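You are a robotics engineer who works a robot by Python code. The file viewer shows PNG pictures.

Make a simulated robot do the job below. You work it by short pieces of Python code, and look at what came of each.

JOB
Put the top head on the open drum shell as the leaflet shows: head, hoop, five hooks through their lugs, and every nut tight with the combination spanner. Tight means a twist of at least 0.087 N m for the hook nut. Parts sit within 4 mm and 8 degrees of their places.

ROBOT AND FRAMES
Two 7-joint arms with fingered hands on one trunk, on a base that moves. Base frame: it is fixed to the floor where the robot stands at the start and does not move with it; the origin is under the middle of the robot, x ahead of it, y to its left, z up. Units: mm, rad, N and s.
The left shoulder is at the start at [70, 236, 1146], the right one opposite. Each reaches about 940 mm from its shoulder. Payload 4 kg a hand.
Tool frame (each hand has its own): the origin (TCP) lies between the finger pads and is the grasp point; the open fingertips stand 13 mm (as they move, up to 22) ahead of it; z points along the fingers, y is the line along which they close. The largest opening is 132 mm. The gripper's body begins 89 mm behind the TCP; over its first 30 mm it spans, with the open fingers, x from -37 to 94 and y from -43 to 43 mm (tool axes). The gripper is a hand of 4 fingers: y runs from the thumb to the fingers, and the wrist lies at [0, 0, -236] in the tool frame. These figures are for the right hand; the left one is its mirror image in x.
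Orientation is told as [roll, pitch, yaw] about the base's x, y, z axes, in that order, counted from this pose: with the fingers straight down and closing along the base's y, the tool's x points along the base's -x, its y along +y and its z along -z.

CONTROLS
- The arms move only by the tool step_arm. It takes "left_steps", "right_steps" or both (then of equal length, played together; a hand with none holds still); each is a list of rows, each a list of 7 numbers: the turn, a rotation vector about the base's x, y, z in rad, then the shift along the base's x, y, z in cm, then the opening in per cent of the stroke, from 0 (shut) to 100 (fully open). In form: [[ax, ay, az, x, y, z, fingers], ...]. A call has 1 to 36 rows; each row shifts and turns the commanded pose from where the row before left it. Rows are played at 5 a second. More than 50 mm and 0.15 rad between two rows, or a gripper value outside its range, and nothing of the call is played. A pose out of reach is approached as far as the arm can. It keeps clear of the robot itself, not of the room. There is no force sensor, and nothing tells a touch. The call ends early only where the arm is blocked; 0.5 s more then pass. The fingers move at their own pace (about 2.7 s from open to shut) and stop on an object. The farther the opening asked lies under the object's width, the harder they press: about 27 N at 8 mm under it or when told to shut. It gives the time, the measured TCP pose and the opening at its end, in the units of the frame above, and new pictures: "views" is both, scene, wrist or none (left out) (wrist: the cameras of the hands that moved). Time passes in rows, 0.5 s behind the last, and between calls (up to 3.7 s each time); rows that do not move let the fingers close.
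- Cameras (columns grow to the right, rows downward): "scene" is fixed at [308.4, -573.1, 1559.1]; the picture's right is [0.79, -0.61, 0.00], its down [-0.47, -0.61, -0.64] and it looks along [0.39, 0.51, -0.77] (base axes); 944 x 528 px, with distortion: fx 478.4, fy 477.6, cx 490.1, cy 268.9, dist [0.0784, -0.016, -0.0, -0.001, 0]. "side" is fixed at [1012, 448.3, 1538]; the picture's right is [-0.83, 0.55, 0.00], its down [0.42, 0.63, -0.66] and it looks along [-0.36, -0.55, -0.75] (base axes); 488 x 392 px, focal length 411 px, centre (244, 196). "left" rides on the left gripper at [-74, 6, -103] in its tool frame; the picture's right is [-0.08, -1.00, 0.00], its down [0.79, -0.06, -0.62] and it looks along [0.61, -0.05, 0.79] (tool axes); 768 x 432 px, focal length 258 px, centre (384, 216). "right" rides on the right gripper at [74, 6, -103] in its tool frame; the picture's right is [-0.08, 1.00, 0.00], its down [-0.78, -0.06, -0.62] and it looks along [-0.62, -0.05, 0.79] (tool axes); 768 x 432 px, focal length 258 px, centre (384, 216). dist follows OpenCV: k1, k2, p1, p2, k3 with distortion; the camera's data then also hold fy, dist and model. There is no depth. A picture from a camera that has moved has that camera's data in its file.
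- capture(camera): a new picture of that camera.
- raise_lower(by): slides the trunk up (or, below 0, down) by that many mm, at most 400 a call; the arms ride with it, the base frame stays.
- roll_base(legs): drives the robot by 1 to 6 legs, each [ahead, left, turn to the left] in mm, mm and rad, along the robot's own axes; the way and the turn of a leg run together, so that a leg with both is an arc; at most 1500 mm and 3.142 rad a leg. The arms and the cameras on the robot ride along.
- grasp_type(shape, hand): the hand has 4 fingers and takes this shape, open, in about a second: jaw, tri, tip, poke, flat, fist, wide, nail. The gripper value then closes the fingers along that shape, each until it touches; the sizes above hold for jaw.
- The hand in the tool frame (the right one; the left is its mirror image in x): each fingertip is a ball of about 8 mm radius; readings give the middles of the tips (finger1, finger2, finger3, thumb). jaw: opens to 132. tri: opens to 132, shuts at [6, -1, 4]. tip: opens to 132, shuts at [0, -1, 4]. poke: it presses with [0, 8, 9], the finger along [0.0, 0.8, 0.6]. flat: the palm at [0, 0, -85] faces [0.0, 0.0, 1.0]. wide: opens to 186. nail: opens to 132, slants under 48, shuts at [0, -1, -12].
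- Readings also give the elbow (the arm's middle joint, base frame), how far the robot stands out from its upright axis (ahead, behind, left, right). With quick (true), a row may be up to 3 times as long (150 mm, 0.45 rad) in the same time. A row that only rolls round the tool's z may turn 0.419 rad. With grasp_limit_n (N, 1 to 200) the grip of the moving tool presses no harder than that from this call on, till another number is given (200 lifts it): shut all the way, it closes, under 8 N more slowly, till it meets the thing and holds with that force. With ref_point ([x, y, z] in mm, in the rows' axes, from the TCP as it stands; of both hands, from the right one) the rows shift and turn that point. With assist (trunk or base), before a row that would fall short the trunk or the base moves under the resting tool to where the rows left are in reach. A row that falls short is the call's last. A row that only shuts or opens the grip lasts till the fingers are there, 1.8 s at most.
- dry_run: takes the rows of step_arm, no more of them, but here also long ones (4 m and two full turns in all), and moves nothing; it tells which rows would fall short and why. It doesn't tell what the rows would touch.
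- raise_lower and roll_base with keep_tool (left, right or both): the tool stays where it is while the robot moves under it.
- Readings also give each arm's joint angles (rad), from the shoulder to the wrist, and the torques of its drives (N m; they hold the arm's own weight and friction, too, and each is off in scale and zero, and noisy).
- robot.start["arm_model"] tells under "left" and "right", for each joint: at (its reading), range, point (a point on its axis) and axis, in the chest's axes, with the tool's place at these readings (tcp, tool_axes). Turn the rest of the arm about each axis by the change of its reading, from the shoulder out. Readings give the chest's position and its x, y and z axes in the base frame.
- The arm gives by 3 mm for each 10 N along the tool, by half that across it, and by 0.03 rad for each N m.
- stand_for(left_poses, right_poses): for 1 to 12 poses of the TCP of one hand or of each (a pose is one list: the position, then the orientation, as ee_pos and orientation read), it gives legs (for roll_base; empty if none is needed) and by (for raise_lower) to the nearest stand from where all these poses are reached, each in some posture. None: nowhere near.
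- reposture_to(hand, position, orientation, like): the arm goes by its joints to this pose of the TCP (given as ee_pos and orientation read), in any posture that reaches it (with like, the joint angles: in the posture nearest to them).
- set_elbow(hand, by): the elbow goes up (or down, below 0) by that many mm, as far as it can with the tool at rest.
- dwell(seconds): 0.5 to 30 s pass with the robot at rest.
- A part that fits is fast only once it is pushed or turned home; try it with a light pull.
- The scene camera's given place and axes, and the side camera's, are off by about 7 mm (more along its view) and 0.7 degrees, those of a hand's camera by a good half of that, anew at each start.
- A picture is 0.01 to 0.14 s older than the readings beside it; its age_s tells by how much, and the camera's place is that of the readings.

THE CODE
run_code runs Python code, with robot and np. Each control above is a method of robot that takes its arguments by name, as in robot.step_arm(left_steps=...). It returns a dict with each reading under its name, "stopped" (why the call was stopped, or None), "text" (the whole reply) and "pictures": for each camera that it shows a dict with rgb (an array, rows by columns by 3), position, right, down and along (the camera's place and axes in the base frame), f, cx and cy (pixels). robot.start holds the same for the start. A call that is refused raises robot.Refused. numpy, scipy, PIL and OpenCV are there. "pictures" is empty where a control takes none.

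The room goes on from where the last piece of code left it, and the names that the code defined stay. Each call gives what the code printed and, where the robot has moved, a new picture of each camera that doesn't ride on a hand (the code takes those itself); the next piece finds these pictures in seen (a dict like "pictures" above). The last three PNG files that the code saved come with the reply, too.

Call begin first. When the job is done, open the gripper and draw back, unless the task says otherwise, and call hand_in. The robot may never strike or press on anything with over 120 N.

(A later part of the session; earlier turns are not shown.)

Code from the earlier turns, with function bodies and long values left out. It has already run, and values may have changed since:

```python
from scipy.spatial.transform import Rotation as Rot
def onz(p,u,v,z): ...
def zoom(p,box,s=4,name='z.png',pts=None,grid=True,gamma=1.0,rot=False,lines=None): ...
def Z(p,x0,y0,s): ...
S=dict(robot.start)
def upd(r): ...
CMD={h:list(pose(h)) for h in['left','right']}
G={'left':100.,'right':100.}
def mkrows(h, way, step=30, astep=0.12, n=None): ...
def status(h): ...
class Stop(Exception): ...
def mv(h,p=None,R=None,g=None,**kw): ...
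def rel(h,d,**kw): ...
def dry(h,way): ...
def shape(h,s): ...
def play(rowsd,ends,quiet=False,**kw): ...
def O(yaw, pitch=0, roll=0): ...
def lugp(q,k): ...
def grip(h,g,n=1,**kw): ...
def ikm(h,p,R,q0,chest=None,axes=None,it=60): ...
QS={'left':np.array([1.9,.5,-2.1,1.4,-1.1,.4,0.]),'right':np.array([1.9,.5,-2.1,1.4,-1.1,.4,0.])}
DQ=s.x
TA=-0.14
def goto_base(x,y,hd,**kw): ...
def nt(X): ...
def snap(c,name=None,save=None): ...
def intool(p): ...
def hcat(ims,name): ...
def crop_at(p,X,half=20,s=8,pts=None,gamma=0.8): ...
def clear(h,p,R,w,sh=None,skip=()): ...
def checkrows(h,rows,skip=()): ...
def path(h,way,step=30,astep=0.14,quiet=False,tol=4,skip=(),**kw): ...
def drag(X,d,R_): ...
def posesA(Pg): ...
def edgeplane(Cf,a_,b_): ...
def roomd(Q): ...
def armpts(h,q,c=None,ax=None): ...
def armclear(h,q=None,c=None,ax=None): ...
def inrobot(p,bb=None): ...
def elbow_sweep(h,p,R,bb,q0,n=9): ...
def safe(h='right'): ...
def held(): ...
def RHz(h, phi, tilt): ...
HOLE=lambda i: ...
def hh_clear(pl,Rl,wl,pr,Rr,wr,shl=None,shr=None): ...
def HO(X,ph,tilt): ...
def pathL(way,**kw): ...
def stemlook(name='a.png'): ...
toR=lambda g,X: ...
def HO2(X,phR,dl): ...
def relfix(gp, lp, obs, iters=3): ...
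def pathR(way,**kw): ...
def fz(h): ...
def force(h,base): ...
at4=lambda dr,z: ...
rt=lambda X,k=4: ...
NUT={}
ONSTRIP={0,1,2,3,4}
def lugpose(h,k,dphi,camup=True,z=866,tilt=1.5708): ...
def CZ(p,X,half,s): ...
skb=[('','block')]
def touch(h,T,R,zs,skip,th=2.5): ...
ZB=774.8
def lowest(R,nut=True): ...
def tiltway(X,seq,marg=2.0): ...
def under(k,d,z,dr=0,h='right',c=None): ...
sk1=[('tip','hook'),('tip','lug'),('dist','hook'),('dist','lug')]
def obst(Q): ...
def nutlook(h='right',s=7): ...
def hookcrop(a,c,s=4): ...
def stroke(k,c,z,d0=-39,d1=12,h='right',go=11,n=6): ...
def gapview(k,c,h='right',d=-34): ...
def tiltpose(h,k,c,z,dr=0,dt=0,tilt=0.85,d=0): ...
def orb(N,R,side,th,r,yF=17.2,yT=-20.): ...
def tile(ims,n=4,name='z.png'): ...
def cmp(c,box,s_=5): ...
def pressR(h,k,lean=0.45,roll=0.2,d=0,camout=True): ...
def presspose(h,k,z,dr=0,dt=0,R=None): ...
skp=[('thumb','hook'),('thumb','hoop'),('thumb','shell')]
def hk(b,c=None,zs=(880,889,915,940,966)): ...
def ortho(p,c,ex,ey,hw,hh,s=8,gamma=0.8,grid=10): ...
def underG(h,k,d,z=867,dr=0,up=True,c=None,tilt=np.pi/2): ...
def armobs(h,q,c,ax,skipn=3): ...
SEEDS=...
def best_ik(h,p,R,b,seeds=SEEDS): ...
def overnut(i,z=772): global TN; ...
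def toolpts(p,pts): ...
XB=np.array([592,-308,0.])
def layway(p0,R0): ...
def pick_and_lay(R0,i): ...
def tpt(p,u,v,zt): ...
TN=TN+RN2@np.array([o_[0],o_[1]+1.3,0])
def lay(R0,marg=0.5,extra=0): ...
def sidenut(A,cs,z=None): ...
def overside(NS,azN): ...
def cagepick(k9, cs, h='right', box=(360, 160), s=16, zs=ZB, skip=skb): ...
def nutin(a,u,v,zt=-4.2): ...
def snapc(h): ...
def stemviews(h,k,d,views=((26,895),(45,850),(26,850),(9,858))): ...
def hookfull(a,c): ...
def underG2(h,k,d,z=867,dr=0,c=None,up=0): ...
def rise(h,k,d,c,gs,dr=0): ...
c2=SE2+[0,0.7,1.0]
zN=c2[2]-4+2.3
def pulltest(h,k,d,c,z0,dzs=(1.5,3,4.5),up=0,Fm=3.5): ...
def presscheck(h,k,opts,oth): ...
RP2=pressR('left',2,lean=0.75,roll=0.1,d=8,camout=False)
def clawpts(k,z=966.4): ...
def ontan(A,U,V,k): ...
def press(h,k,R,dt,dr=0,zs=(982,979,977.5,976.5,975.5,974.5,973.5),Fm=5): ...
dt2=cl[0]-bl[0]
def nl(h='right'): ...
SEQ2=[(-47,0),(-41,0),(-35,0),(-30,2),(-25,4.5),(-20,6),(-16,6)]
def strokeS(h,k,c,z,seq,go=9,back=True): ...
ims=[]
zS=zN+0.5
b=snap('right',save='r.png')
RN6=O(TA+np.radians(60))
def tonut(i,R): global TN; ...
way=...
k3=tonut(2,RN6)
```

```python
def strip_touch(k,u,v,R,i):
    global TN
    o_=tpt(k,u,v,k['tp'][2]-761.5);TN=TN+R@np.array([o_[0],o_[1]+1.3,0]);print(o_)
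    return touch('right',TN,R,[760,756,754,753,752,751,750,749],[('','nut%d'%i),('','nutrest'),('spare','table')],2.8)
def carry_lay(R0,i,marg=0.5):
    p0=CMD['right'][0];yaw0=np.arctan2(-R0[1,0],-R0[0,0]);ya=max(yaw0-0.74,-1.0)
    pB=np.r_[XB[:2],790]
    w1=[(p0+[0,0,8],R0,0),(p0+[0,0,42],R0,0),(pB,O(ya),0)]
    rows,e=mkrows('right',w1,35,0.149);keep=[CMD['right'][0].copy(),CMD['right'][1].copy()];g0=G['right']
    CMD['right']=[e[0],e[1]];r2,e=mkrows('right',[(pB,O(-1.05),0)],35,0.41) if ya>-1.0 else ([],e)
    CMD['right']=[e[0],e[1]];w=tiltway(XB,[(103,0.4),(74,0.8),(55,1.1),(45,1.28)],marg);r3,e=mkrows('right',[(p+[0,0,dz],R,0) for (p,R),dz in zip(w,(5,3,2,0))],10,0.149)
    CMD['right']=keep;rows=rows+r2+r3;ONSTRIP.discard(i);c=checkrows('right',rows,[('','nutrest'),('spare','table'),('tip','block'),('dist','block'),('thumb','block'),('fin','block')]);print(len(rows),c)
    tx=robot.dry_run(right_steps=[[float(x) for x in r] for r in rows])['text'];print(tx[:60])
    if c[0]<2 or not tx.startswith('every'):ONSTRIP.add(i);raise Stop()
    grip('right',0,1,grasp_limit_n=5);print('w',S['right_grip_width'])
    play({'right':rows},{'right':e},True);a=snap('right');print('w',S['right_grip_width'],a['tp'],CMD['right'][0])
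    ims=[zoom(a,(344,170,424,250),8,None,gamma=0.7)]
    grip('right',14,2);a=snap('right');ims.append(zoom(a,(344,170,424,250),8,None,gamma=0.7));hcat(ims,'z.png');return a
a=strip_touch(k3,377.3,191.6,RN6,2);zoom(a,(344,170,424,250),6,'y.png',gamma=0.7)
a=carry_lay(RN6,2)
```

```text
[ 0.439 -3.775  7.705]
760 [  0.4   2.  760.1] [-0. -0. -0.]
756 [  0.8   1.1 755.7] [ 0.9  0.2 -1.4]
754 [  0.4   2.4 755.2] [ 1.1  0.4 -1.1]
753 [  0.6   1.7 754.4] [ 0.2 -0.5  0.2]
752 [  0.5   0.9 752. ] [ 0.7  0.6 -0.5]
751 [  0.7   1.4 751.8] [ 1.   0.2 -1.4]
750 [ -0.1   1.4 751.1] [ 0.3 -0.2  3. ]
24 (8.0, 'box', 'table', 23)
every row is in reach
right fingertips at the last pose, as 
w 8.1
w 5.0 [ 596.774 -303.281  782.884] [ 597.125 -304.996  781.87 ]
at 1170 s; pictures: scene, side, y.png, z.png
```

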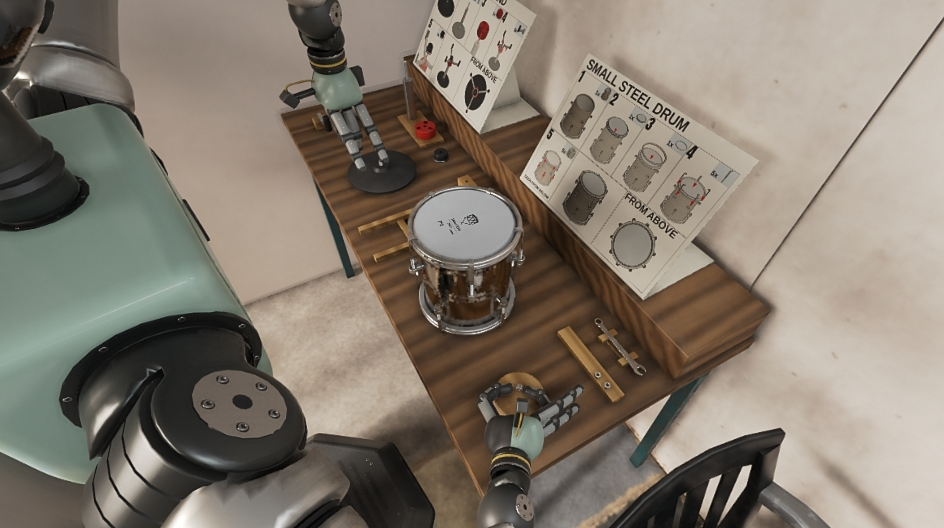

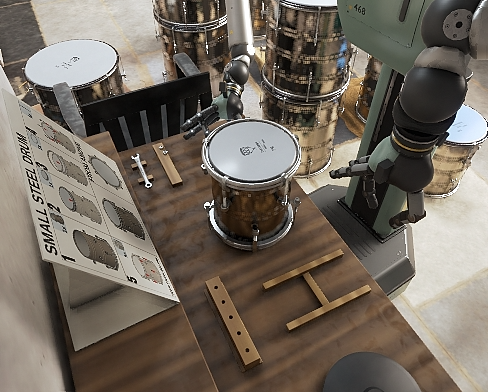

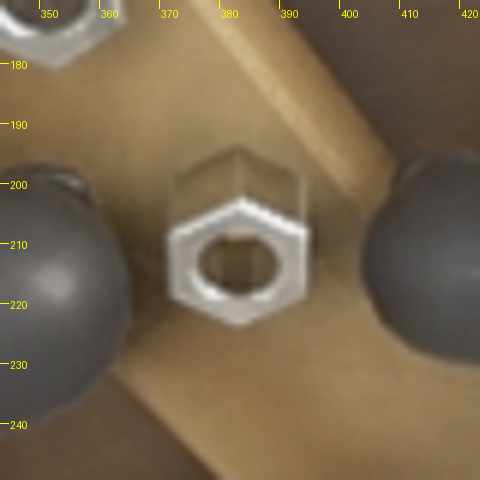

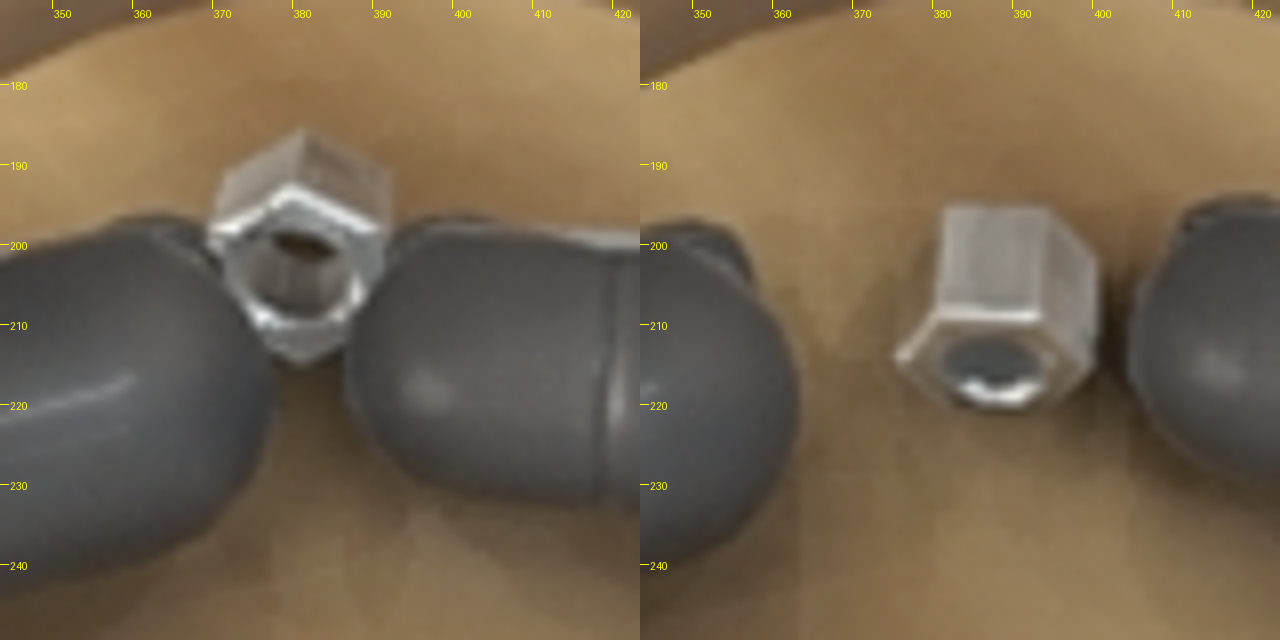

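```python
NS,P=sidenut(Z(a,344,170,8),[(305,206),(405,207),(400,317),(298,317)]);d_=P[0]+P[1]-P[2]-P[3];azN=np.arctan2(d_[1],d_[0]);print(NS,np.degrees(azN),np.linalg.norm(d_)/2)
NC=np.array([1.5,-2,-4.2])
def bi(h,p,R,b):
    o=best_ik(h,p,R,b,SEEDS+[QS[h],np.array([1.9,0.5,-2.1,1.4,-1.1,0.4,2.0]),np.array([1.9,0.5,-2.1,1.4,-1.1,0.4,-2.0])])
    return None if o is None else (o[0],o[1],o[2][:2],o[3].round(1).tolist())
for b in[(152,-117,0,1190),(100,-200,0,1190),(50,0,0,1190)]:
    print(b,'left at block',bi('left',np.r_[NS[:2],775],O(azN+np.pi),b),bi('left',np.r_[NS[:2],775],O(azN),b))
for b in[(152,-117,0,1190),(30,-117,0,1190),(0,50,0,1190),(0,150,0,1190)]:
    print(b)
    for d in(-35,-10,12):print('  R lug0',d,bi('right',*underG('right',0,d),b))
    for d in(-12,15,40):print('  L lug0',d,bi('left',*underG('left',0,d),b))
```

```text
[ 595.369 -306.604  786.1  ] 40.90083612397643 8.102842888067597
(152, -117, 0, 1190) left at block (0.02, 2, (70, 'block'), [1.5, -0.4, -1.9, 1.1, -1.3, 0.1, 2.2]) (0.02, 2, (59, 'hoop'), [0.5, -0.4, -1.0, 1.3, 0.6, -2.0, 2.7])
(100, -200, 0, 1190) left at block (0.23, 2, (70, 'block'), [1.6, -0.2, -2.0, 1.3, -1.2, 0.2, 2.2]) (0.24, 2, (70, 'block'), [1.6, -0.2, -1.9, 1.3, -1.2, 0.1, -1.0])
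(50, 0, 0, 1190) left at block None None
(152, -117, 0, 1190)
  R lug0 -35 None
  R lug0 -10 None
  R lug0 12 (0.35, 2, (59, 'lug0'), [-0.3, -0.0, -1.2, 1.8, 1.1, 0.2, 1.3])
  L lug0 -12 (0.26, 4, (59, 'lug0'), [0.1, 0.8, -1.6, 2.2, 1.1, -0.0, 1.8])
  L lug0 15 (0.37, 4, (59, 'lug0'), [-0.4, 0.3, -1.0, 2.2, 1.1, 0.1, 1.4])
  L lug0 40 (0.2, 2, (59, 'low0'), [-0.5, -0.2, -0.9, 1.9, 1.2, 0.4, 1.3])
(30, -117, 0, 1190)
  R lug0 -35 None
  R lug0 -10 None
  R lug0 12 (0.33, 5, (59, 'lug0'), [0.0, -0.1, -1.1, 1.7, 1.1, -0.1, 1.4])
  L lug0 -12 (0.42, 4, (59, 'lug0'), [-0.4, 0.1, -0.2, 2.1, -0.2, -0.1, 1.6])
  L lug0 15 (0.4, 2, (59, 'lug0'), [-0.4, -0.0, -0.6, 2.0, 0.6, 0.0, 1.3])
  L lug0 40 (0.16, 2, (59, 'low0'), [-0.2, -0.2, -0.8, 1.7, 1.2, 0.2, 1.3])
(0, 50, 0, 1190)
  R lug0 -35 None
  R lug0 -10 (0.3, 2, (59, 'lug0'), [-0.1, -0.1, -0.8, 1.8, 1.2, 0.0, 1.3])
  R lug0 12 (0.45, 2, (59, 'lug0'), [-0.3, 0.0, -0.5, 2.0, 0.5, -0.1, 1.4])
  L lug0 -12 (0.61, 5, (59, 'lug0'), [0.3, 0.3, -1.3, 1.8, 0.8, -0.3, 1.8])
  L lug0 15 (0.23, 2, (59, 'lug0'), [0.1, -0.2, -1.1, 1.5, 1.2, -0.1, 1.5])
  L lug0 40 None
(0, 150, 0, 1190)
  R lug0 -35 (0.1, 2, (59, 'lug0'), [-0.0, -0.3, -0.5, 1.6, 1.3, 0.2, 1.3])
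  R lug0 -10 (0.37, 2, (59, 'lug0'), [-0.3, -0.0, -0.5, 2.0, 0.8, 0.0, 1.3])
  R lug0 12 (0.44, 5, (59, 'lug0'), [0.0, 0.7, -1.0, 2.0, 1.0, -0.3, 1.9])
  L lug0 -12 (0.33, 5, (59, 'lug0'), [0.6, 0.0, -1.7, 1.5, 1.1, -0.5, 2.0])
  L lug0 15 (0.05, 2, (59, 'lug0'), [1.2, -0.4, -2.2, 1.3, -0.2, -1.8, -2.4])
  L lug0 40 None
at 1170 s; pictures: none, as the robot has not moved
```

```python
for b in[(90,-190,0,1190),(90,-160,-0.15,1190),(70,-170,-0.1,1190)]:
    print(b,'left at block',bi('left',np.r_[NS[:2],775],O(azN+np.pi),b))
    for k,d in[(0,-12),(0,15),(0,40),(4,-10),(4,15),(4,40)]:print('  L lug',k,d,bi('left',*underG('left',k,d),b))
    for k in(0,4):
        for co,d in[(True,0),(False,0),(False,40),(True,40)]:print('  R press',k,co,d,bi('right',*presspose('right',k,976,R=pressR('right',k,.75,.1,d,co)),b))
    w=tiltway(XB,[(118,0.1),(74,0.8),(45,1.28)],0.5);print('  R lay',[bi('right',p,R,b) for p,R in w],bi('right',np.r_[NUT[4][:2],751],RN6,b))
```

```text
(90, -190, 0, 1190) left at block (0.19, 2, (70, 'block'), [1.6, -0.2, -2.0, 1.2, -1.2, 0.2, 2.2])
  L lug 0 -12 (0.31, 5, (59, 'lug0'), [0.4, 1.0, -1.7, 2.2, 1.2, -0.1, 2.1])
  L lug 0 15 (0.35, 4, (59, 'lug0'), [-0.3, 0.5, -1.0, 2.2, 1.1, -0.1, 1.6])
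  L lug 0 40 (0.31, 2, (59, 'low0'), [-0.4, -0.1, -0.8, 2.0, 1.1, 0.2, 1.3])
  L lug 4 -10 (0.55, 6, (57, 'hrest'), [1.0, 0.9, -1.5, 1.0, -0.5, 1.5, 2.1])
  L lug 4 15 (0.83, 5, (57, 'hrest'), [0.2, 1.0, -0.5, 1.5, -0.6, 0.9, 2.1])
  L lug 4 40 (0.68, 4, (57, 'hrest'), [-0.2, 0.8, -0.1, 1.8, -0.3, 0.4, 2.2])
  R press 0 True 0 (0.09, 2, (54, 'shell'), [1.9, -0.3, -2.3, 0.9, -0.4, 1.5, 2.1])
  R press 0 False 0 (0.13, 2, (54, 'shell'), [1.7, -0.3, -2.4, 0.7, 0.9, 1.8, 0.2])
  R press 0 False 40 None
  R press 0 True 40 None
  R press 4 True 0 (0.36, 5, (54, 'shell'), [1.4, 0.0, -1.3, 1.2, -1.1, 0.1, 2.6])
  R press 4 False 0 (0.48, 2, (54, 'shell'), [1.8, 0.1, -1.8, 1.3, -0.6, 0.6, -0.2])
  R press 4 False 40 (0.07, 2, (54, 'shell'), [1.7, -0.3, -2.4, 0.5, 0.3, 1.6, 0.0])
  R press 4 True 40 (0.04, 2, (54, 'shell'), [1.7, -0.4, -2.3, 0.5, -0.3, 1.4, 2.7])
  R lay [(0.44, 5, (69, 'block'), [1.7, 0.5, -2.1, 1.7, -1.0, 0.1, 2.3]), (0.48, 5, (42, 'block'), [0.5, 0.9, -0.8, 1.8, -1.0, -0.1, 2.4]), (0.53, 4, (-8, 'chair'), [-0.2, 0.7, -0.4, 2.0, -0.3, -0.0, 2.1])] (0.39, 3, (60, 'nut4'), [1.6, 0.3, -2.2, 1.1, -1.0, 0.3, -0.1])
(90, -160, -0.15, 1190) left at block (0.31, 2, (70, 'block'), [1.6, -0.1, -2.0, 1.3, -1.1, 0.2, 2.3])
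  L lug 0 -12 (0.26, 5, (59, 'lug0'), [0.1, 1.0, -1.5, 2.2, 1.2, -0.1, 2.0])
  L lug 0 15 (0.32, 4, (59, 'lug0'), [-0.4, 0.4, -0.8, 2.2, 1.1, 0.0, 1.5])
  L lug 0 40 (0.25, 2, (59, 'low0'), [-0.4, -0.2, -0.7, 2.0, 1.2, 0.3, 1.3])
  L lug 4 -10 (0.62, 5, (57, 'hrest'), [0.7, 1.0, -1.1, 1.2, -0.8, 1.3, 1.9])
  L lug 4 15 (0.79, 7, (57, 'hrest'), [-0.2, 1.0, -0.2, 1.6, -0.5, 0.8, 2.2])
  L lug 4 40 (0.58, 4, (57, 'hrest'), [-0.5, 0.8, 0.1, 1.9, -0.2, 0.4, 2.2])
  R press 0 True 0 None
  R press 0 False 0 None
  R press 0 False 40 None
  R press 0 True 40 None
  R press 4 True 0 (0.32, 2, (54, 'shell'), [1.6, -0.1, -1.5, 1.1, -0.9, 0.3, 2.7])
  R press 4 False 0 (0.33, 2, (54, 'shell'), [1.8, -0.1, -1.9, 1.2, -0.6, 0.7, -0.2])
  R press 4 False 40 None
  R press 4 True 40 None
  R lay [(0.44, 5, (69, 'block'), [1.7, 0.3, -2.1, 1.6, -1.0, 0.2, 2.2]), (0.43, 7, (42, 'block'), [1.3, 0.8, -1.8, 1.8, -0.5, 0.2, 2.6]), (0.63, 4, (-3, 'chair'), [0.2, 0.9, -0.9, 1.9, -0.1, 0.0, 2.3])] (0.36, 3, (60, 'nut4'), [1.6, 0.1, -2.2, 0.8, -1.1, 0.4, -0.2])
(70, -170, -0.1, 1190) left at block (0.25, 2, (70, 'block'), [1.6, -0.2, -2.0, 1.2, -1.2, 0.2, 2.2])
  L lug 0 -12 (0.29, 4, (59, 'lug0'), [-0.6, 0.4, -0.1, 2.2, 0.0, 0.0, 1.8])
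  L lug 0 15 (0.36, 4, (59, 'lug0'), [-0.3, 0.4, -0.9, 2.2, 1.1, -0.0, 1.5])
  L lug 0 40 (0.27, 2, (59, 'low0'), [-0.4, -0.1, -0.7, 2.0, 1.2, 0.2, 1.3])
  L lug 4 -10 (0.58, 6, (57, 'hrest'), [1.0, 1.0, -1.4, 1.0, -0.8, 1.4, 1.9])
  L lug 4 15 (0.82, 7, (57, 'hrest'), [0.1, 1.0, -0.3, 1.5, -0.6, 0.8, 2.2])
  L lug 4 40 (0.66, 4, (57, 'hrest'), [-0.3, 0.8, -0.0, 1.9, -0.3, 0.4, 2.2])
  R press 0 True 0 None
  R press 0 False 0 None
  R press 0 False 40 None
  R press 0 True 40 None
  R press 4 True 0 (0.33, 2, (54, 'shell'), [1.6, -0.1, -1.5, 1.1, -0.9, 0.4, 2.6])
  R press 4 False 0 (0.34, 2, (54, 'shell'), [1.8, -0.1, -1.9, 1.2, -0.6, 0.7, -0.2])
  R press 4 False 40 None
  R press 4 True 40 None
  R lay [(0.44, 5, (69, 'block'), [1.7, 0.3, -2.1, 1.6, -1.0, 0.2, 2.2]), (0.42, 7, (42, 'block'), [1.3, 0.9, -1.8, 1.7, -0.5, 0.2, 2.6]), (0.43, 7, (-6, 'chair'), [0.9, 1.0, -1.9, 1.9, 0.4, -0.0, 2.6])] (0.34, 3, (60, 'nut4'), [1.5, 0.1, -2.2, 0.7, -1.1, 0.5, -0.2])
at 1170 s; pictures: none, as the robot has not moved
```

```python
b=(120,-130,-0.15,1190)
print(b,'left at block',bi('left',np.r_[NS[:2],775],O(azN+np.pi),b))
for k,d in[(0,-12),(0,15),(0,40),(4,-10),(4,40)]:print('  L lug',k,d,bi('left',*underG('left',k,d),b))
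p0=CMD['right'][0]
path('right',[(p0+[0,0,18],None,14),(p0+[0,0,40],RHz('right',np.radians(75),0.8),14),(p0+[0,-30,120],RHz('right',np.radians(115),0.3),14),(np.array([560,-520,1000.]),O(-0.3),14)],step=30,astep=0.149,skip=skb)
print(armobs('right',S['right_joint angles'],None,None),S['right_elbow'])
path('left',[(np.array([560,200,1030.]),O(np.pi))],quiet=True)
goto_base(120,-130,-0.15);print(status('left'),status('right'))
```

```text
(120, -130, -0.15, 1190) left at block (0.23, 2, (70, 'block'), [1.6, -0.2, -2.0, 1.3, -1.2, 0.2, 2.3])
  L lug 0 -12 (0.25, 4, (59, 'lug0'), [-0.0, 0.9, -1.4, 2.3, 1.2, -0.0, 1.8])
  L lug 0 15 (0.33, 4, (59, 'lug0'), [-0.5, 0.3, -0.9, 2.2, 1.1, 0.1, 1.4])
  L lug 0 40 (0.2, 2, (59, 'low0'), [-0.5, -0.2, -0.8, 2.0, 1.2, 0.4, 1.3])
  L lug 4 -10 (0.63, 5, (57, 'hrest'), [0.5, 1.1, -0.8, 1.4, -0.8, 1.2, 1.9])
  L lug 4 40 (0.5, 5, (57, 'hrest'), [-0.4, 0.2, 0.5, 2.0, -1.0, 0.2, 1.9])
right p=[ 560.9 -519.2  999.7] o=[ 0.011  0.003 -0.302] w=18.1 err=[ 0.9  0.8 -0.3] aerr=[ 0.011 -0.    -0.002] q=[ 2.71  1.16 -2.54  2.12 -1.48  0.39  1.07]
(247, 'chair', 24) [309.7, -666.0, 1321.7]
base None [122.7, -132.4, -0.146] [[570.9, 123.8, 1028.7], [466.3, -587.8, 999.4]]
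left p=[ 570.9  123.8 1028.7] o=[ 0.    -0.004  2.99 ] w=30.6 err=[0. 0. 0.] aerr=[0. 0. 0.] q=[ 2.57  1.02 -2.28  2.21 -1.45  0.49  1.04] right p=[ 466.3 -587.8  999.4] o=[ 0.007  0.005 -0.452] w=18.1 err=[0. 0. 0.] aerr=[0. 0. 0.] q=[ 2.71  1.16 -2.54  2.12 -1.48  0.39  1.07]
at 1177 s; pictures: scene, side
```

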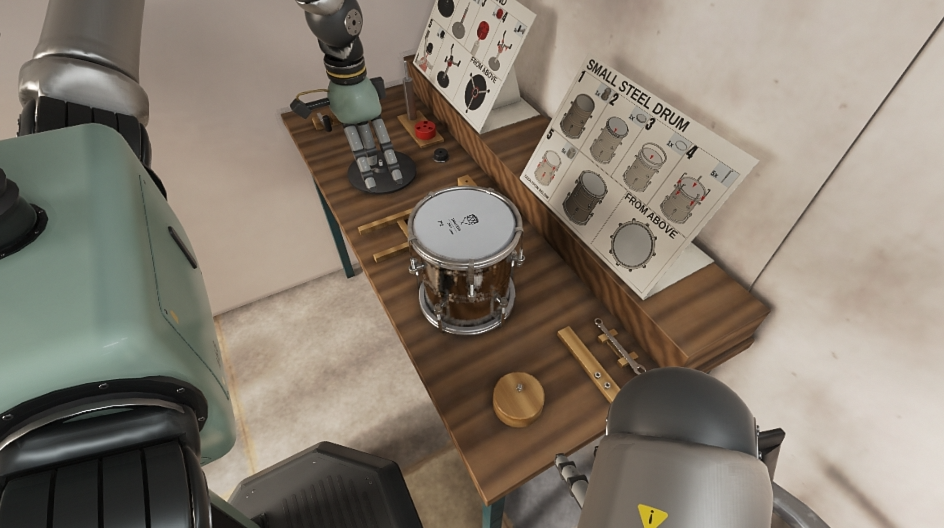

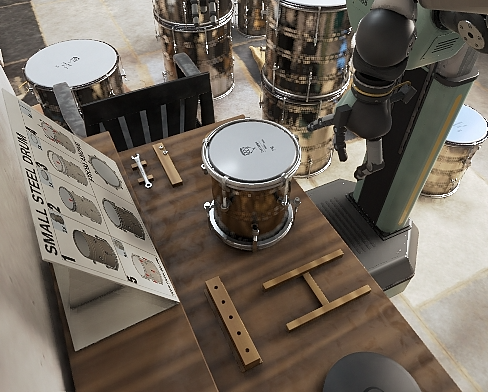

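```python
shape('left','nail');grip('left',14,8,grasp_limit_n=5)
RL=O(azN+np.pi)
way=[(np.array([540,-50,1050.]),O(np.radians(190))),(np.array([570,-260,1020.]),O(np.radians(215))),(np.r_[NS[:2],860],RL),(np.r_[NS[:2],ZB+20],RL)]
print(dry('left',way)[:100]);pathL(way,step=35,skip=skb);upd(robot.dwell(seconds=0.5))
k9=snap('left');print(np.round(k9['tp']-CMD['left'][0],1),armobs('left',S['left_joint angles'],None,None));zoom(k9,(360,160,408,208),16,'z.png',gamma=0.8)
```

```text
every row is in reach
left fingertips at the last pose, as now bent (base frame): [[644.0, -400.0, 8
hand-hand (106.5, 'cam', 'sparetip')
left p=[ 597.4 -309.5  793.7] o=[-0.002  0.003 -2.431] w=18.7 err=[ 2.  -2.9 -1.1] aerr=[ 0.003 -0.001 -0.003] q=[ 1.74 -0.21 -2.11  1.33 -1.05  0.28  2.43]
[ 2.5 -2.9  0.1] (91, 'block', 24)
at 1188 s; pictures: scene, side, z.png
```

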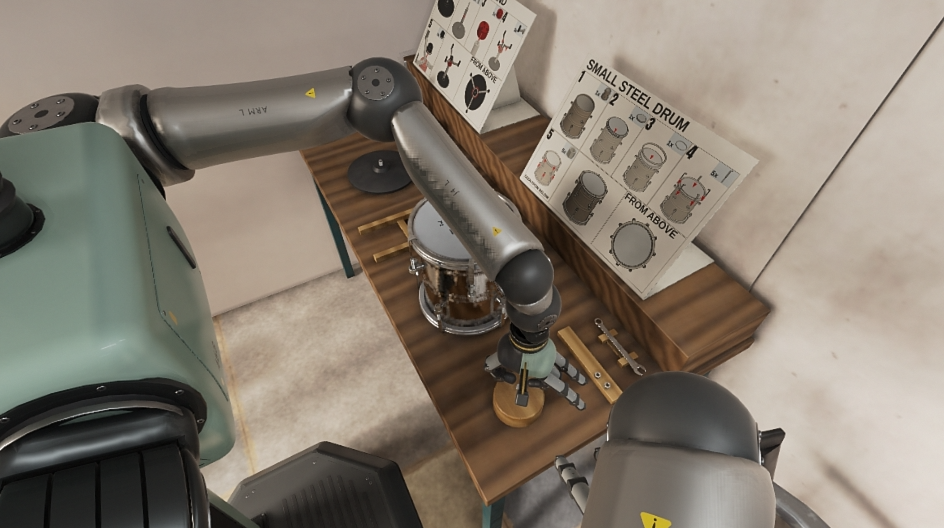

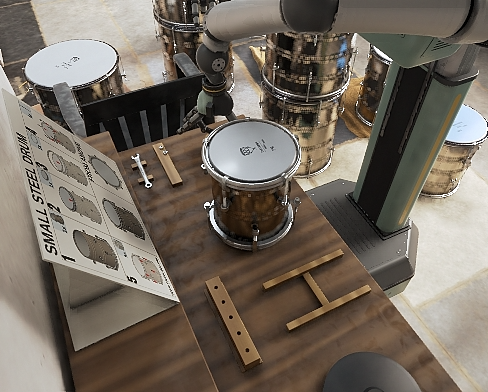

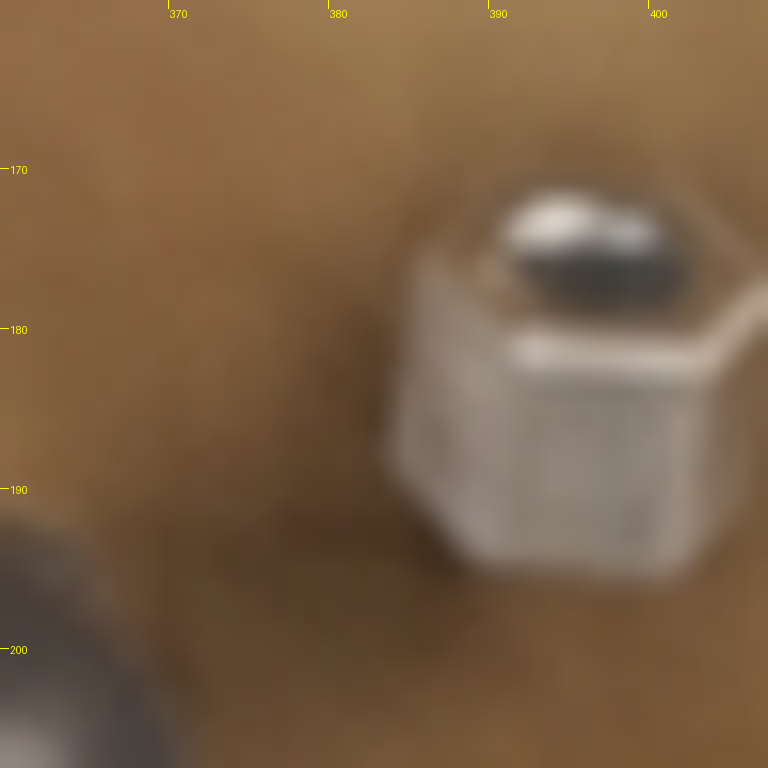

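```python
def cagetouch(k9,cs,h='left',box=(360,160),s=16,zs=ZB,skip=skb,ox=1.3):
    sg=1 if h=='right' else -1
    A=Z(intool(k9),*box,s);zt=k9['tp'][2]-zs-11.0;P=[onz(*A(*c),zt) for c in cs];c=np.mean(P,0)
    d1=P[0]+P[1]-P[2]-P[3];d2=(P[1]+P[2]-P[0]-P[3]);a1=np.arctan2(sg*d1[1],sg*d1[0]);a2=np.arctan2(-sg*d2[0],sg*d2[1]);an=(0.65*a1+0.35*a2)
    print('tool',np.round(c,1),np.degrees([a1,a2]),np.linalg.norm(d1)/2,np.linalg.norm(d2)/2)
    p0,R0=CMD[h];W=p0+R0@c;R=R0@Rot.from_euler('z',an).as_matrix();T=np.r_[W[:2],0]+1.2*R[:,1]-sg*ox*R[:,0]
    a=touch(h,T,R,zs+np.array([6,2,0,-1.5,-2.5,-3.5,-4.5]),skip,2.5)
    tp_=np.array(S[h+'_fingertips'])[1::2];zoom(a,(344,170,434,250),9,'z.png',gamma=0.7,pts=toolpts(a,list(tp_)+[[sg*5.3,-1.5,-6.5],[sg*1.3,-1.5,-11.5]]));return a
def cageclose(h='left',skip=skb):
    box=(358,180,418,240);rel(h,[0,0,1.0],quiet=True,skip=skip)
    grip(h,0,3,grasp_limit_n=5);a=snap(h);print(S[h+'_grip_width'],S[h+'_fingertips'][1::2]);ims=[zoom(a,box,7,None,gamma=0.7)]
    rel(h,[0,0,8],step=2,quiet=True,skip=skip);upd(robot.dwell(seconds=5));a=snap(h);print(S[h+'_grip_width'],S[h+'_fingertips'][1::2]);ims.append(zoom(a,box,7,None,gamma=0.7))
    upd(robot.dwell(seconds=8));a=snap(h);print(S[h+'_grip_width']);ims.append(zoom(a,box,7,None,gamma=0.7));hcat(ims,'z.png');return a
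a=cagetouch(k9,[(515,340),(712,352),(688,583),(490,571)],ox=0.9)
```

```text
tool [ 1.4 -2.6  9.1] [-0.918 -0.01 ] 8.65326448879532 6.302818601152114
780.8 [ -0.6  -1.3 780.4] [-0. -0. -0.]
776.8 [ -0.   -0.4 775.3] [ 0.5 -0.1  0.4]
774.8 [  0.1  -0.5 774.1] [-0.4  0.5  1. ]
773.3 [ -0.3  -2.5 773.5] [0.9 0.3 0.7]
772.3 [  0.1  -2.4 773.3] [-0.7 -0.2  1.2]
771.3 [  1.2  -1.4 773.1] [0.6 1.1 4.3]
at 1192 s; pictures: scene, side, z.png
```

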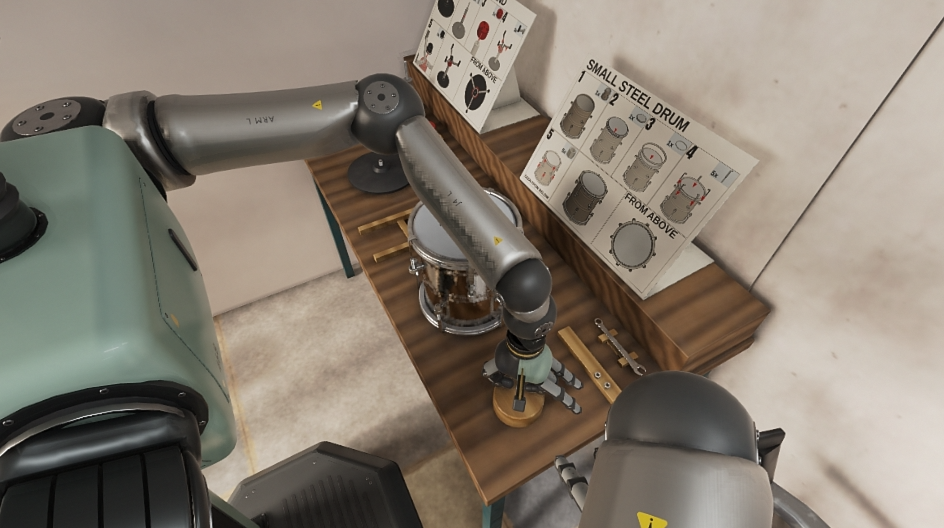

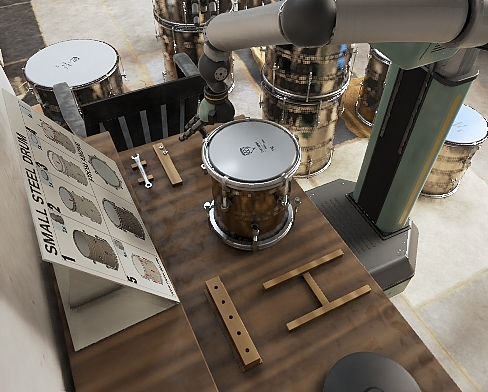

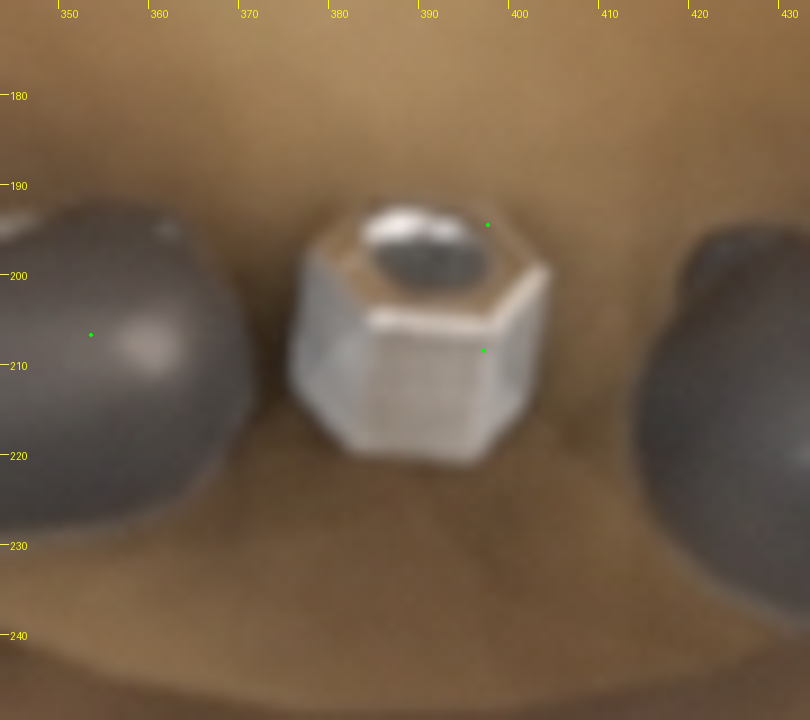

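```python
p0,R0=CMD['left']
path('left',[(p0+[0,0,3.5],R0),(p0+[0,0,3.5]+2.3*R0[:,1],R0),(p0+[0,0,0.5]+2.3*R0[:,1],R0)],step=3,quiet=True,skip=skb);zoom(snap('left'),(358,180,418,240),7,'y.png',gamma=0.7)
a=cageclose()
```

```text
8.5 [[-0.3, 10.2, -12.2], [-0.2, -13.6, -13.0]]
3.8 [[0.5, 8.2, -10.7], [0.2, -13.4, -13.0]]
3.8
at 1209 s; pictures: scene, side, y.png, z.png
```

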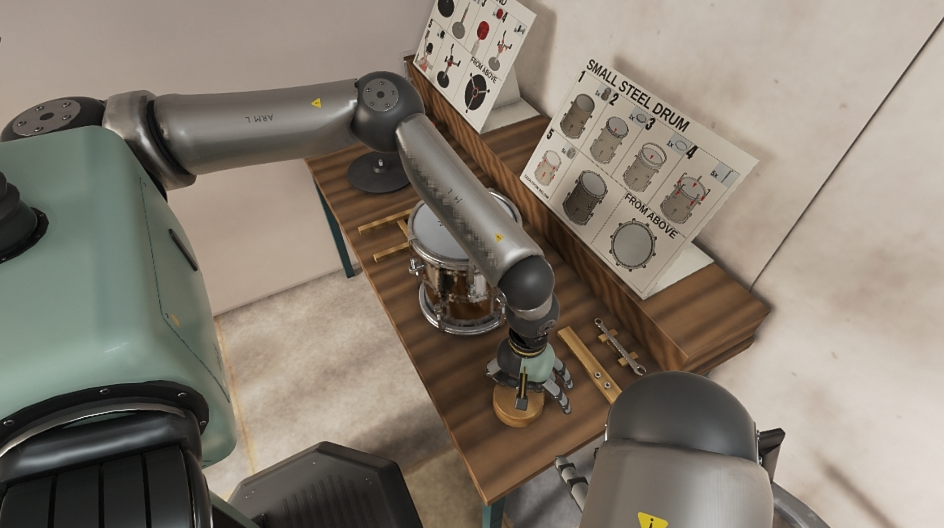

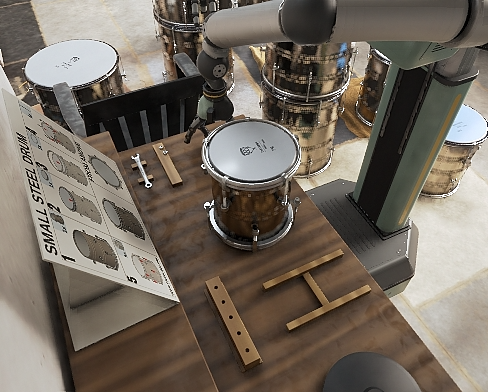

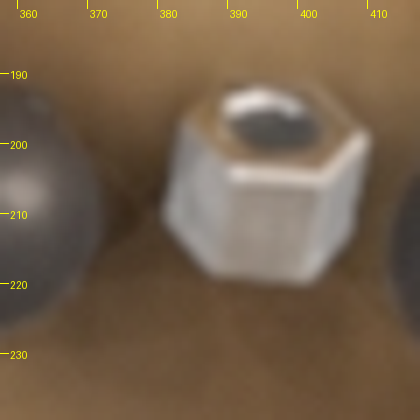

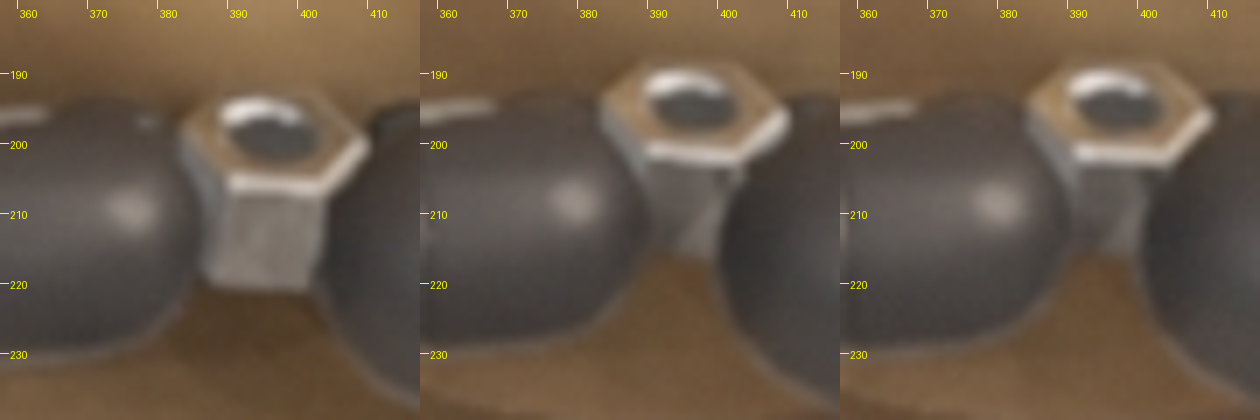

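```python
NCL=nutin(a,397.2,194.1);print(NCL,nutin(a,397.2,192.1));NC=nutin(a,397.2,193.1)
p0=CMD['left'][0];D_=np.radians
wayL=[(p0+[0,0,40],None),(np.array([570,-270,930.]),None),(np.array([520,-150,1010.]),O(D_(230))),(np.array([500,60,1000.]),O(D_(250))),(np.array([505,80,960.]),RHz('left',D_(262),0.4)),(np.array([505,80,920.]),RHz('left',D_(285),0.8)),(np.array([505,50,885.]),RHz('left',D_(305),1.26)),underG2('left',0,-12,860,35)]
def simq(h,way,step=40,astep=0.2):
    rows,e=mkrows(h,way,step,astep);p,R=CMD[h][0].copy(),CMD[h][1].copy();q=np.array(S[h+'_joint angles']);worst=(9,);ao=(1e9,)
    for j,r in enumerate(rows):
        p=p+np.array(r[3:6])*10;R=Rot.from_rotvec(r[:3]).as_matrix()@R;q,m,jj=ikm(h,p,R,q,it=20);worst=min(worst,(round(float(m),2),jj,j));ao=min(ao,armobs(h,q,None,None))
    return worst,ao,np.round(q,2)
tx=dry('left',wayL);print(tx[:300]);rows,e=mkrows('left',wayL,25,0.13);print(checkrows('left',rows),len(rows),simq('left',wayL))
```

```text
[ 0.011 -1.505 -4.2  ] [-1.065 -1.39  -4.2  ]
left hand would fall short: row 9 (row 9: joint 2, 3 at its end (1 is at the shoulder); short by 83.0 mm and 0.611 rad; another posture of the arm reaches the last pose; with assist the robot looks for a place from which the rows are in reach)
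left fingertips at the last pose, as now bent (base fram
(28.0, 'thumbtip', 'block', 0) 53 ((-0.92, 3, 34), (83, 'hook1', 24), array([ 2.29,  2.67, -3.48,  2.31,  0.32,  0.18, -0.75]))
at 1209 s; pictures: scene, side
```

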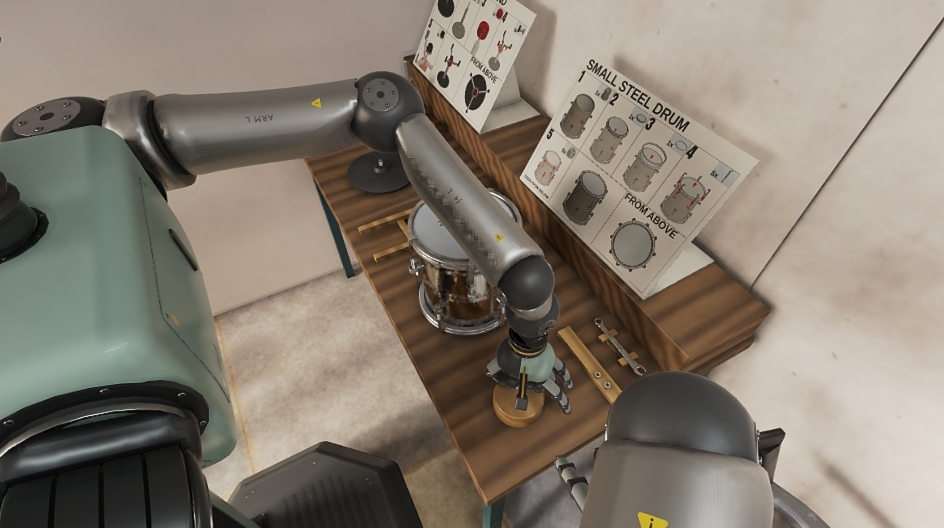

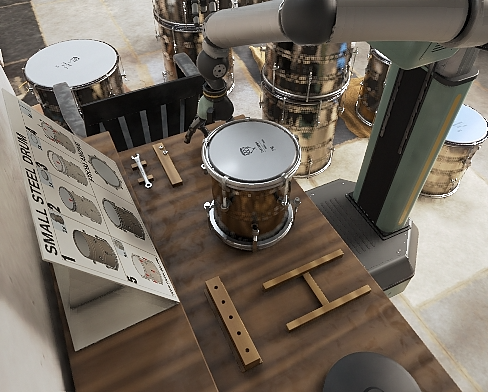

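```python
wayL=[(p0+[0,0,40],None),(np.array([570,-270,930.]),None),(np.array([540,-150,1020.]),O(D_(228))),(np.array([620,60,1020.]),O(D_(245))),(np.array([630,130,980.]),RHz('left',D_(255),0.4)),(np.array([630,125,920.]),RHz('left',D_(272),0.8)),(np.array([630,110,880.]),RHz('left',D_(282),1.26)),underG2('left',4,10,860,35)]
tx=dry('left',wayL);print(tx[:300]);rows,e=mkrows('left',wayL,25,0.13);print(checkrows('left',rows),len(rows),simq('left',wayL))
print([(d,clear('left',*underG2('left',4,d,870),3,skip=sk1)) for d in(-16,-12,40,45)])
```

```text
every row is in reach
left fingertips at the last pose, as now bent (base frame): [[559.0, 48.0, 899.0], [623.0, 80.0, 867.0], [588.0, 57.0, 933.0], [639.0, 86.0, 852.0]]
(23.4, 'cam', 'hrest', 48) 49 ((0.19, 5, 24), (53, 'hrest', 24), array([ 1.  ,  1.3 , -2.03,  1.61,  0.8 ,  0.86,  0.45]))
[(-16, (12.1, 'sparetip', 'flange')), (-12, (9.3, 'sparetip', 'flange')), (40, (-22.5, 'sparetip', 'shell')), (45, (-29.1, 'sparetip', 'shell'))]
at 1209 s; pictures: scene, side
```

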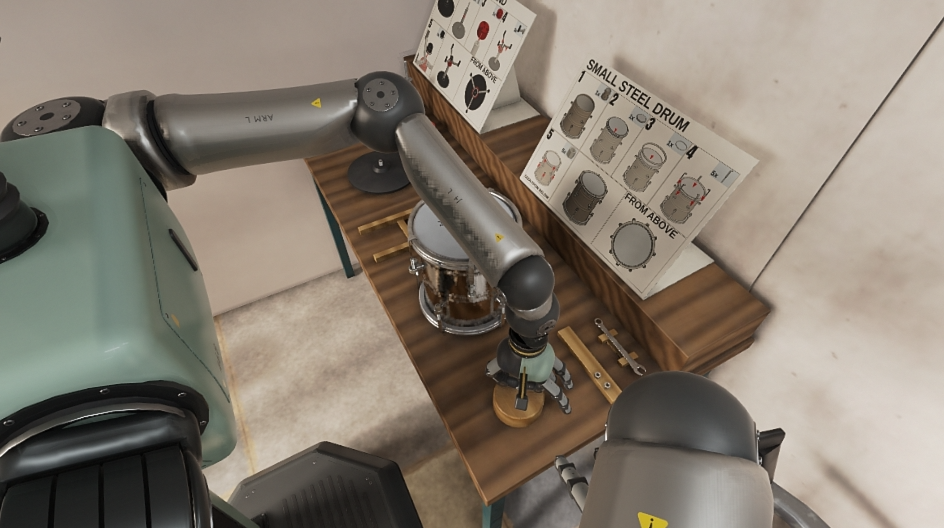

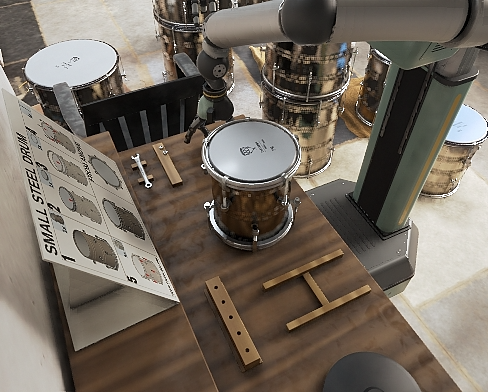

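```python
R0=np.diag([-1.,1.,-1.]);print(np.round(O(0.3),2),status('left'))
# guard: list the short global names that my helpers rely on
import types
used=set()
for nm,f in list(globals().items()):
    if isinstance(f,types.FunctionType):used|={n for n in f.__code__.co_names if n in globals() and not callable(globals()[n]) and not isinstance(globals()[n],types.ModuleType)}
print(sorted(used))
wayL=[(p0+[0,0,40],None),(np.array([570,-270,930.]),None),(np.array([540,-150,1020.]),O(D_(228))),(np.array([620,60,1020.]),O(D_(245))),(np.array([630,130,980.]),RHz('left',D_(255),0.4)),(np.array([630,125,920.]),RHz('left',D_(272),0.8)),(np.array([630,110,880.]),RHz('left',D_(282),1.26)),underG2('left',4,10,860,35)]
tx=dry('left',wayL);print(tx[:300]);rows,e=mkrows('left',wayL,25,0.13);print(checkrows('left',rows),len(rows),simq('left',wayL))
print([(d,clear('left',*underG2('left',4,d,870),3,skip=sk1)) for d in(-16,-12,40,45)])
```

```text
[[-0.96 -0.3   0.  ]
 [-0.3   0.96  0.  ]
 [ 0.    0.   -1.  ]] left p=[ 596.8 -308.1  780. ] o=[-0.006  0.004 -2.422] w=3.8 err=[-0.9 -2.4 -0.8] aerr=[ 0.007  0.001 -0.005] q=[ 1.69 -0.2  -2.08  1.3  -1.08  0.25  2.4 ]
['AM', 'BALL', 'CAL', 'CMD', 'DQ', 'G', 'HL', 'HP', 'L4', 'LR', 'Lt', 'MT', 'NC', 'NOSQ', 'NUT', 'ONDRUM', 'ONSTRIP', 'PICS', 'PIV', 'QS', 'R0', 'RACK', 'RK', 'RL4', 'RN', 'Rg', 'S', 'SE1', 'SEEDS', 'T', 'TA', 'TH', 'TIP', 'TN', 'TOP', 'Tt', 'XB', 'ZB', 'ax0', 'az', 'c0', 'c_', 'full', 'ph', 'r_', 'robot', 'sift', 'sk1', 'sk2', 'skb', 'skn', 'skp', 'tipP', 'ua', 'un', 'ut', 'x']
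every row is in reach
left fingertips at the last pose, as now bent (base frame): [[715.0, 95.0, 882.0], [641.0, 85.0, 859.0], [715.0, 95.0, 836.0], [619.0, 80.0, 859.0]]
(22.5, 'box', 'hrest', 37) 38 ((0.16, 7, 24), (51, 'hrest', 20), array([ 0.91,  1.31, -1.91,  1.61,  0.75,  0.88,  2.84]))
[(-16, (3.2, 'sparedist', 'low3')), (-12, (4.7, 'sparedist', 'low3')), (40, (6.5, 'thumbdist', 'shell')), (45, (3.7, 'thumbdist', 'shell'))]
at 1209 s; pictures: scene, side
```

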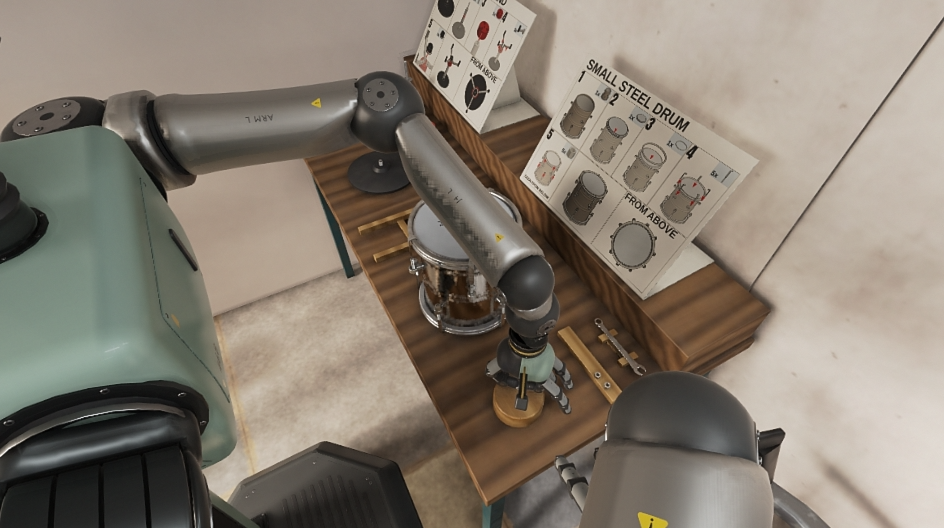

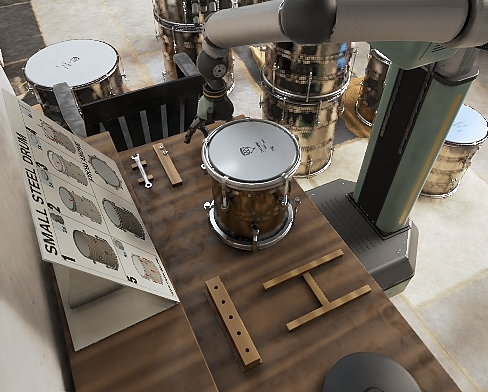

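```python
def o2R(o): return Rot.from_euler('xyz',o).as_matrix()@np.diag([-1.,1.,-1.])
pathL(wayL,step=25,astep=0.13);print(S['left_grip_width'],armobs('left',S['left_joint angles'],None,None))
def stemviews(h,k,views):
    V=[]
    for d,dr,z in views:
        mv(h,*underG2(h,k,d,z,dr),step=10,astep=0.1,quiet=True,skip=sk1);upd(robot.dwell(seconds=0.5));V.append(snapc(h));print(np.round(V[-1]['meas']['tp']-V[-1]['tp'],1),S[h+'_grip_width'],np.round(S[h+'_joint angles'],2))
    SE=lugp(DQ,k)-[0,0,17];hcat([crop_at(s['meas'],SE,18,10,pts=[SE],gamma=0.7) for s in V],'z.png');return V,SE
V,SE=stemviews('left',4,[(42,22,858),(15,22,858),(-10,22,858),(-10,9,860)])
```

```text
hand-hand (116.7, 'cam', 'sparetip')
left p=[635.3  73.3 859.5] o=[-1.109 -1.569 -0.171] w=3.9 err=[-0.3  0.5  0. ] aerr=[ 0.     0.002 -0.002] q=[ 1.07  1.28 -2.13  1.61  0.85  0.85  2.89]
3.9 (53, 'hrest', 20)
[-0.2 -2.3 -0.3] 3.9 [ 0.82  1.3  -2.08  1.99  1.06  0.18  2.56]
[-0.5 -1.4  0.7] 3.9 [ 0.96  1.31 -2.01  1.69  0.78  0.73  2.8 ]
[ 0.  -1.3  0.2] 3.9 [ 0.95  1.15 -1.79  1.34  0.55  1.28  2.86]
[-1.2 -2.  -0.4] 3.9 [ 0.93  1.15 -1.74  1.39  0.42  1.25  2.76]
at 1226 s; pictures: scene, side, z.png
```

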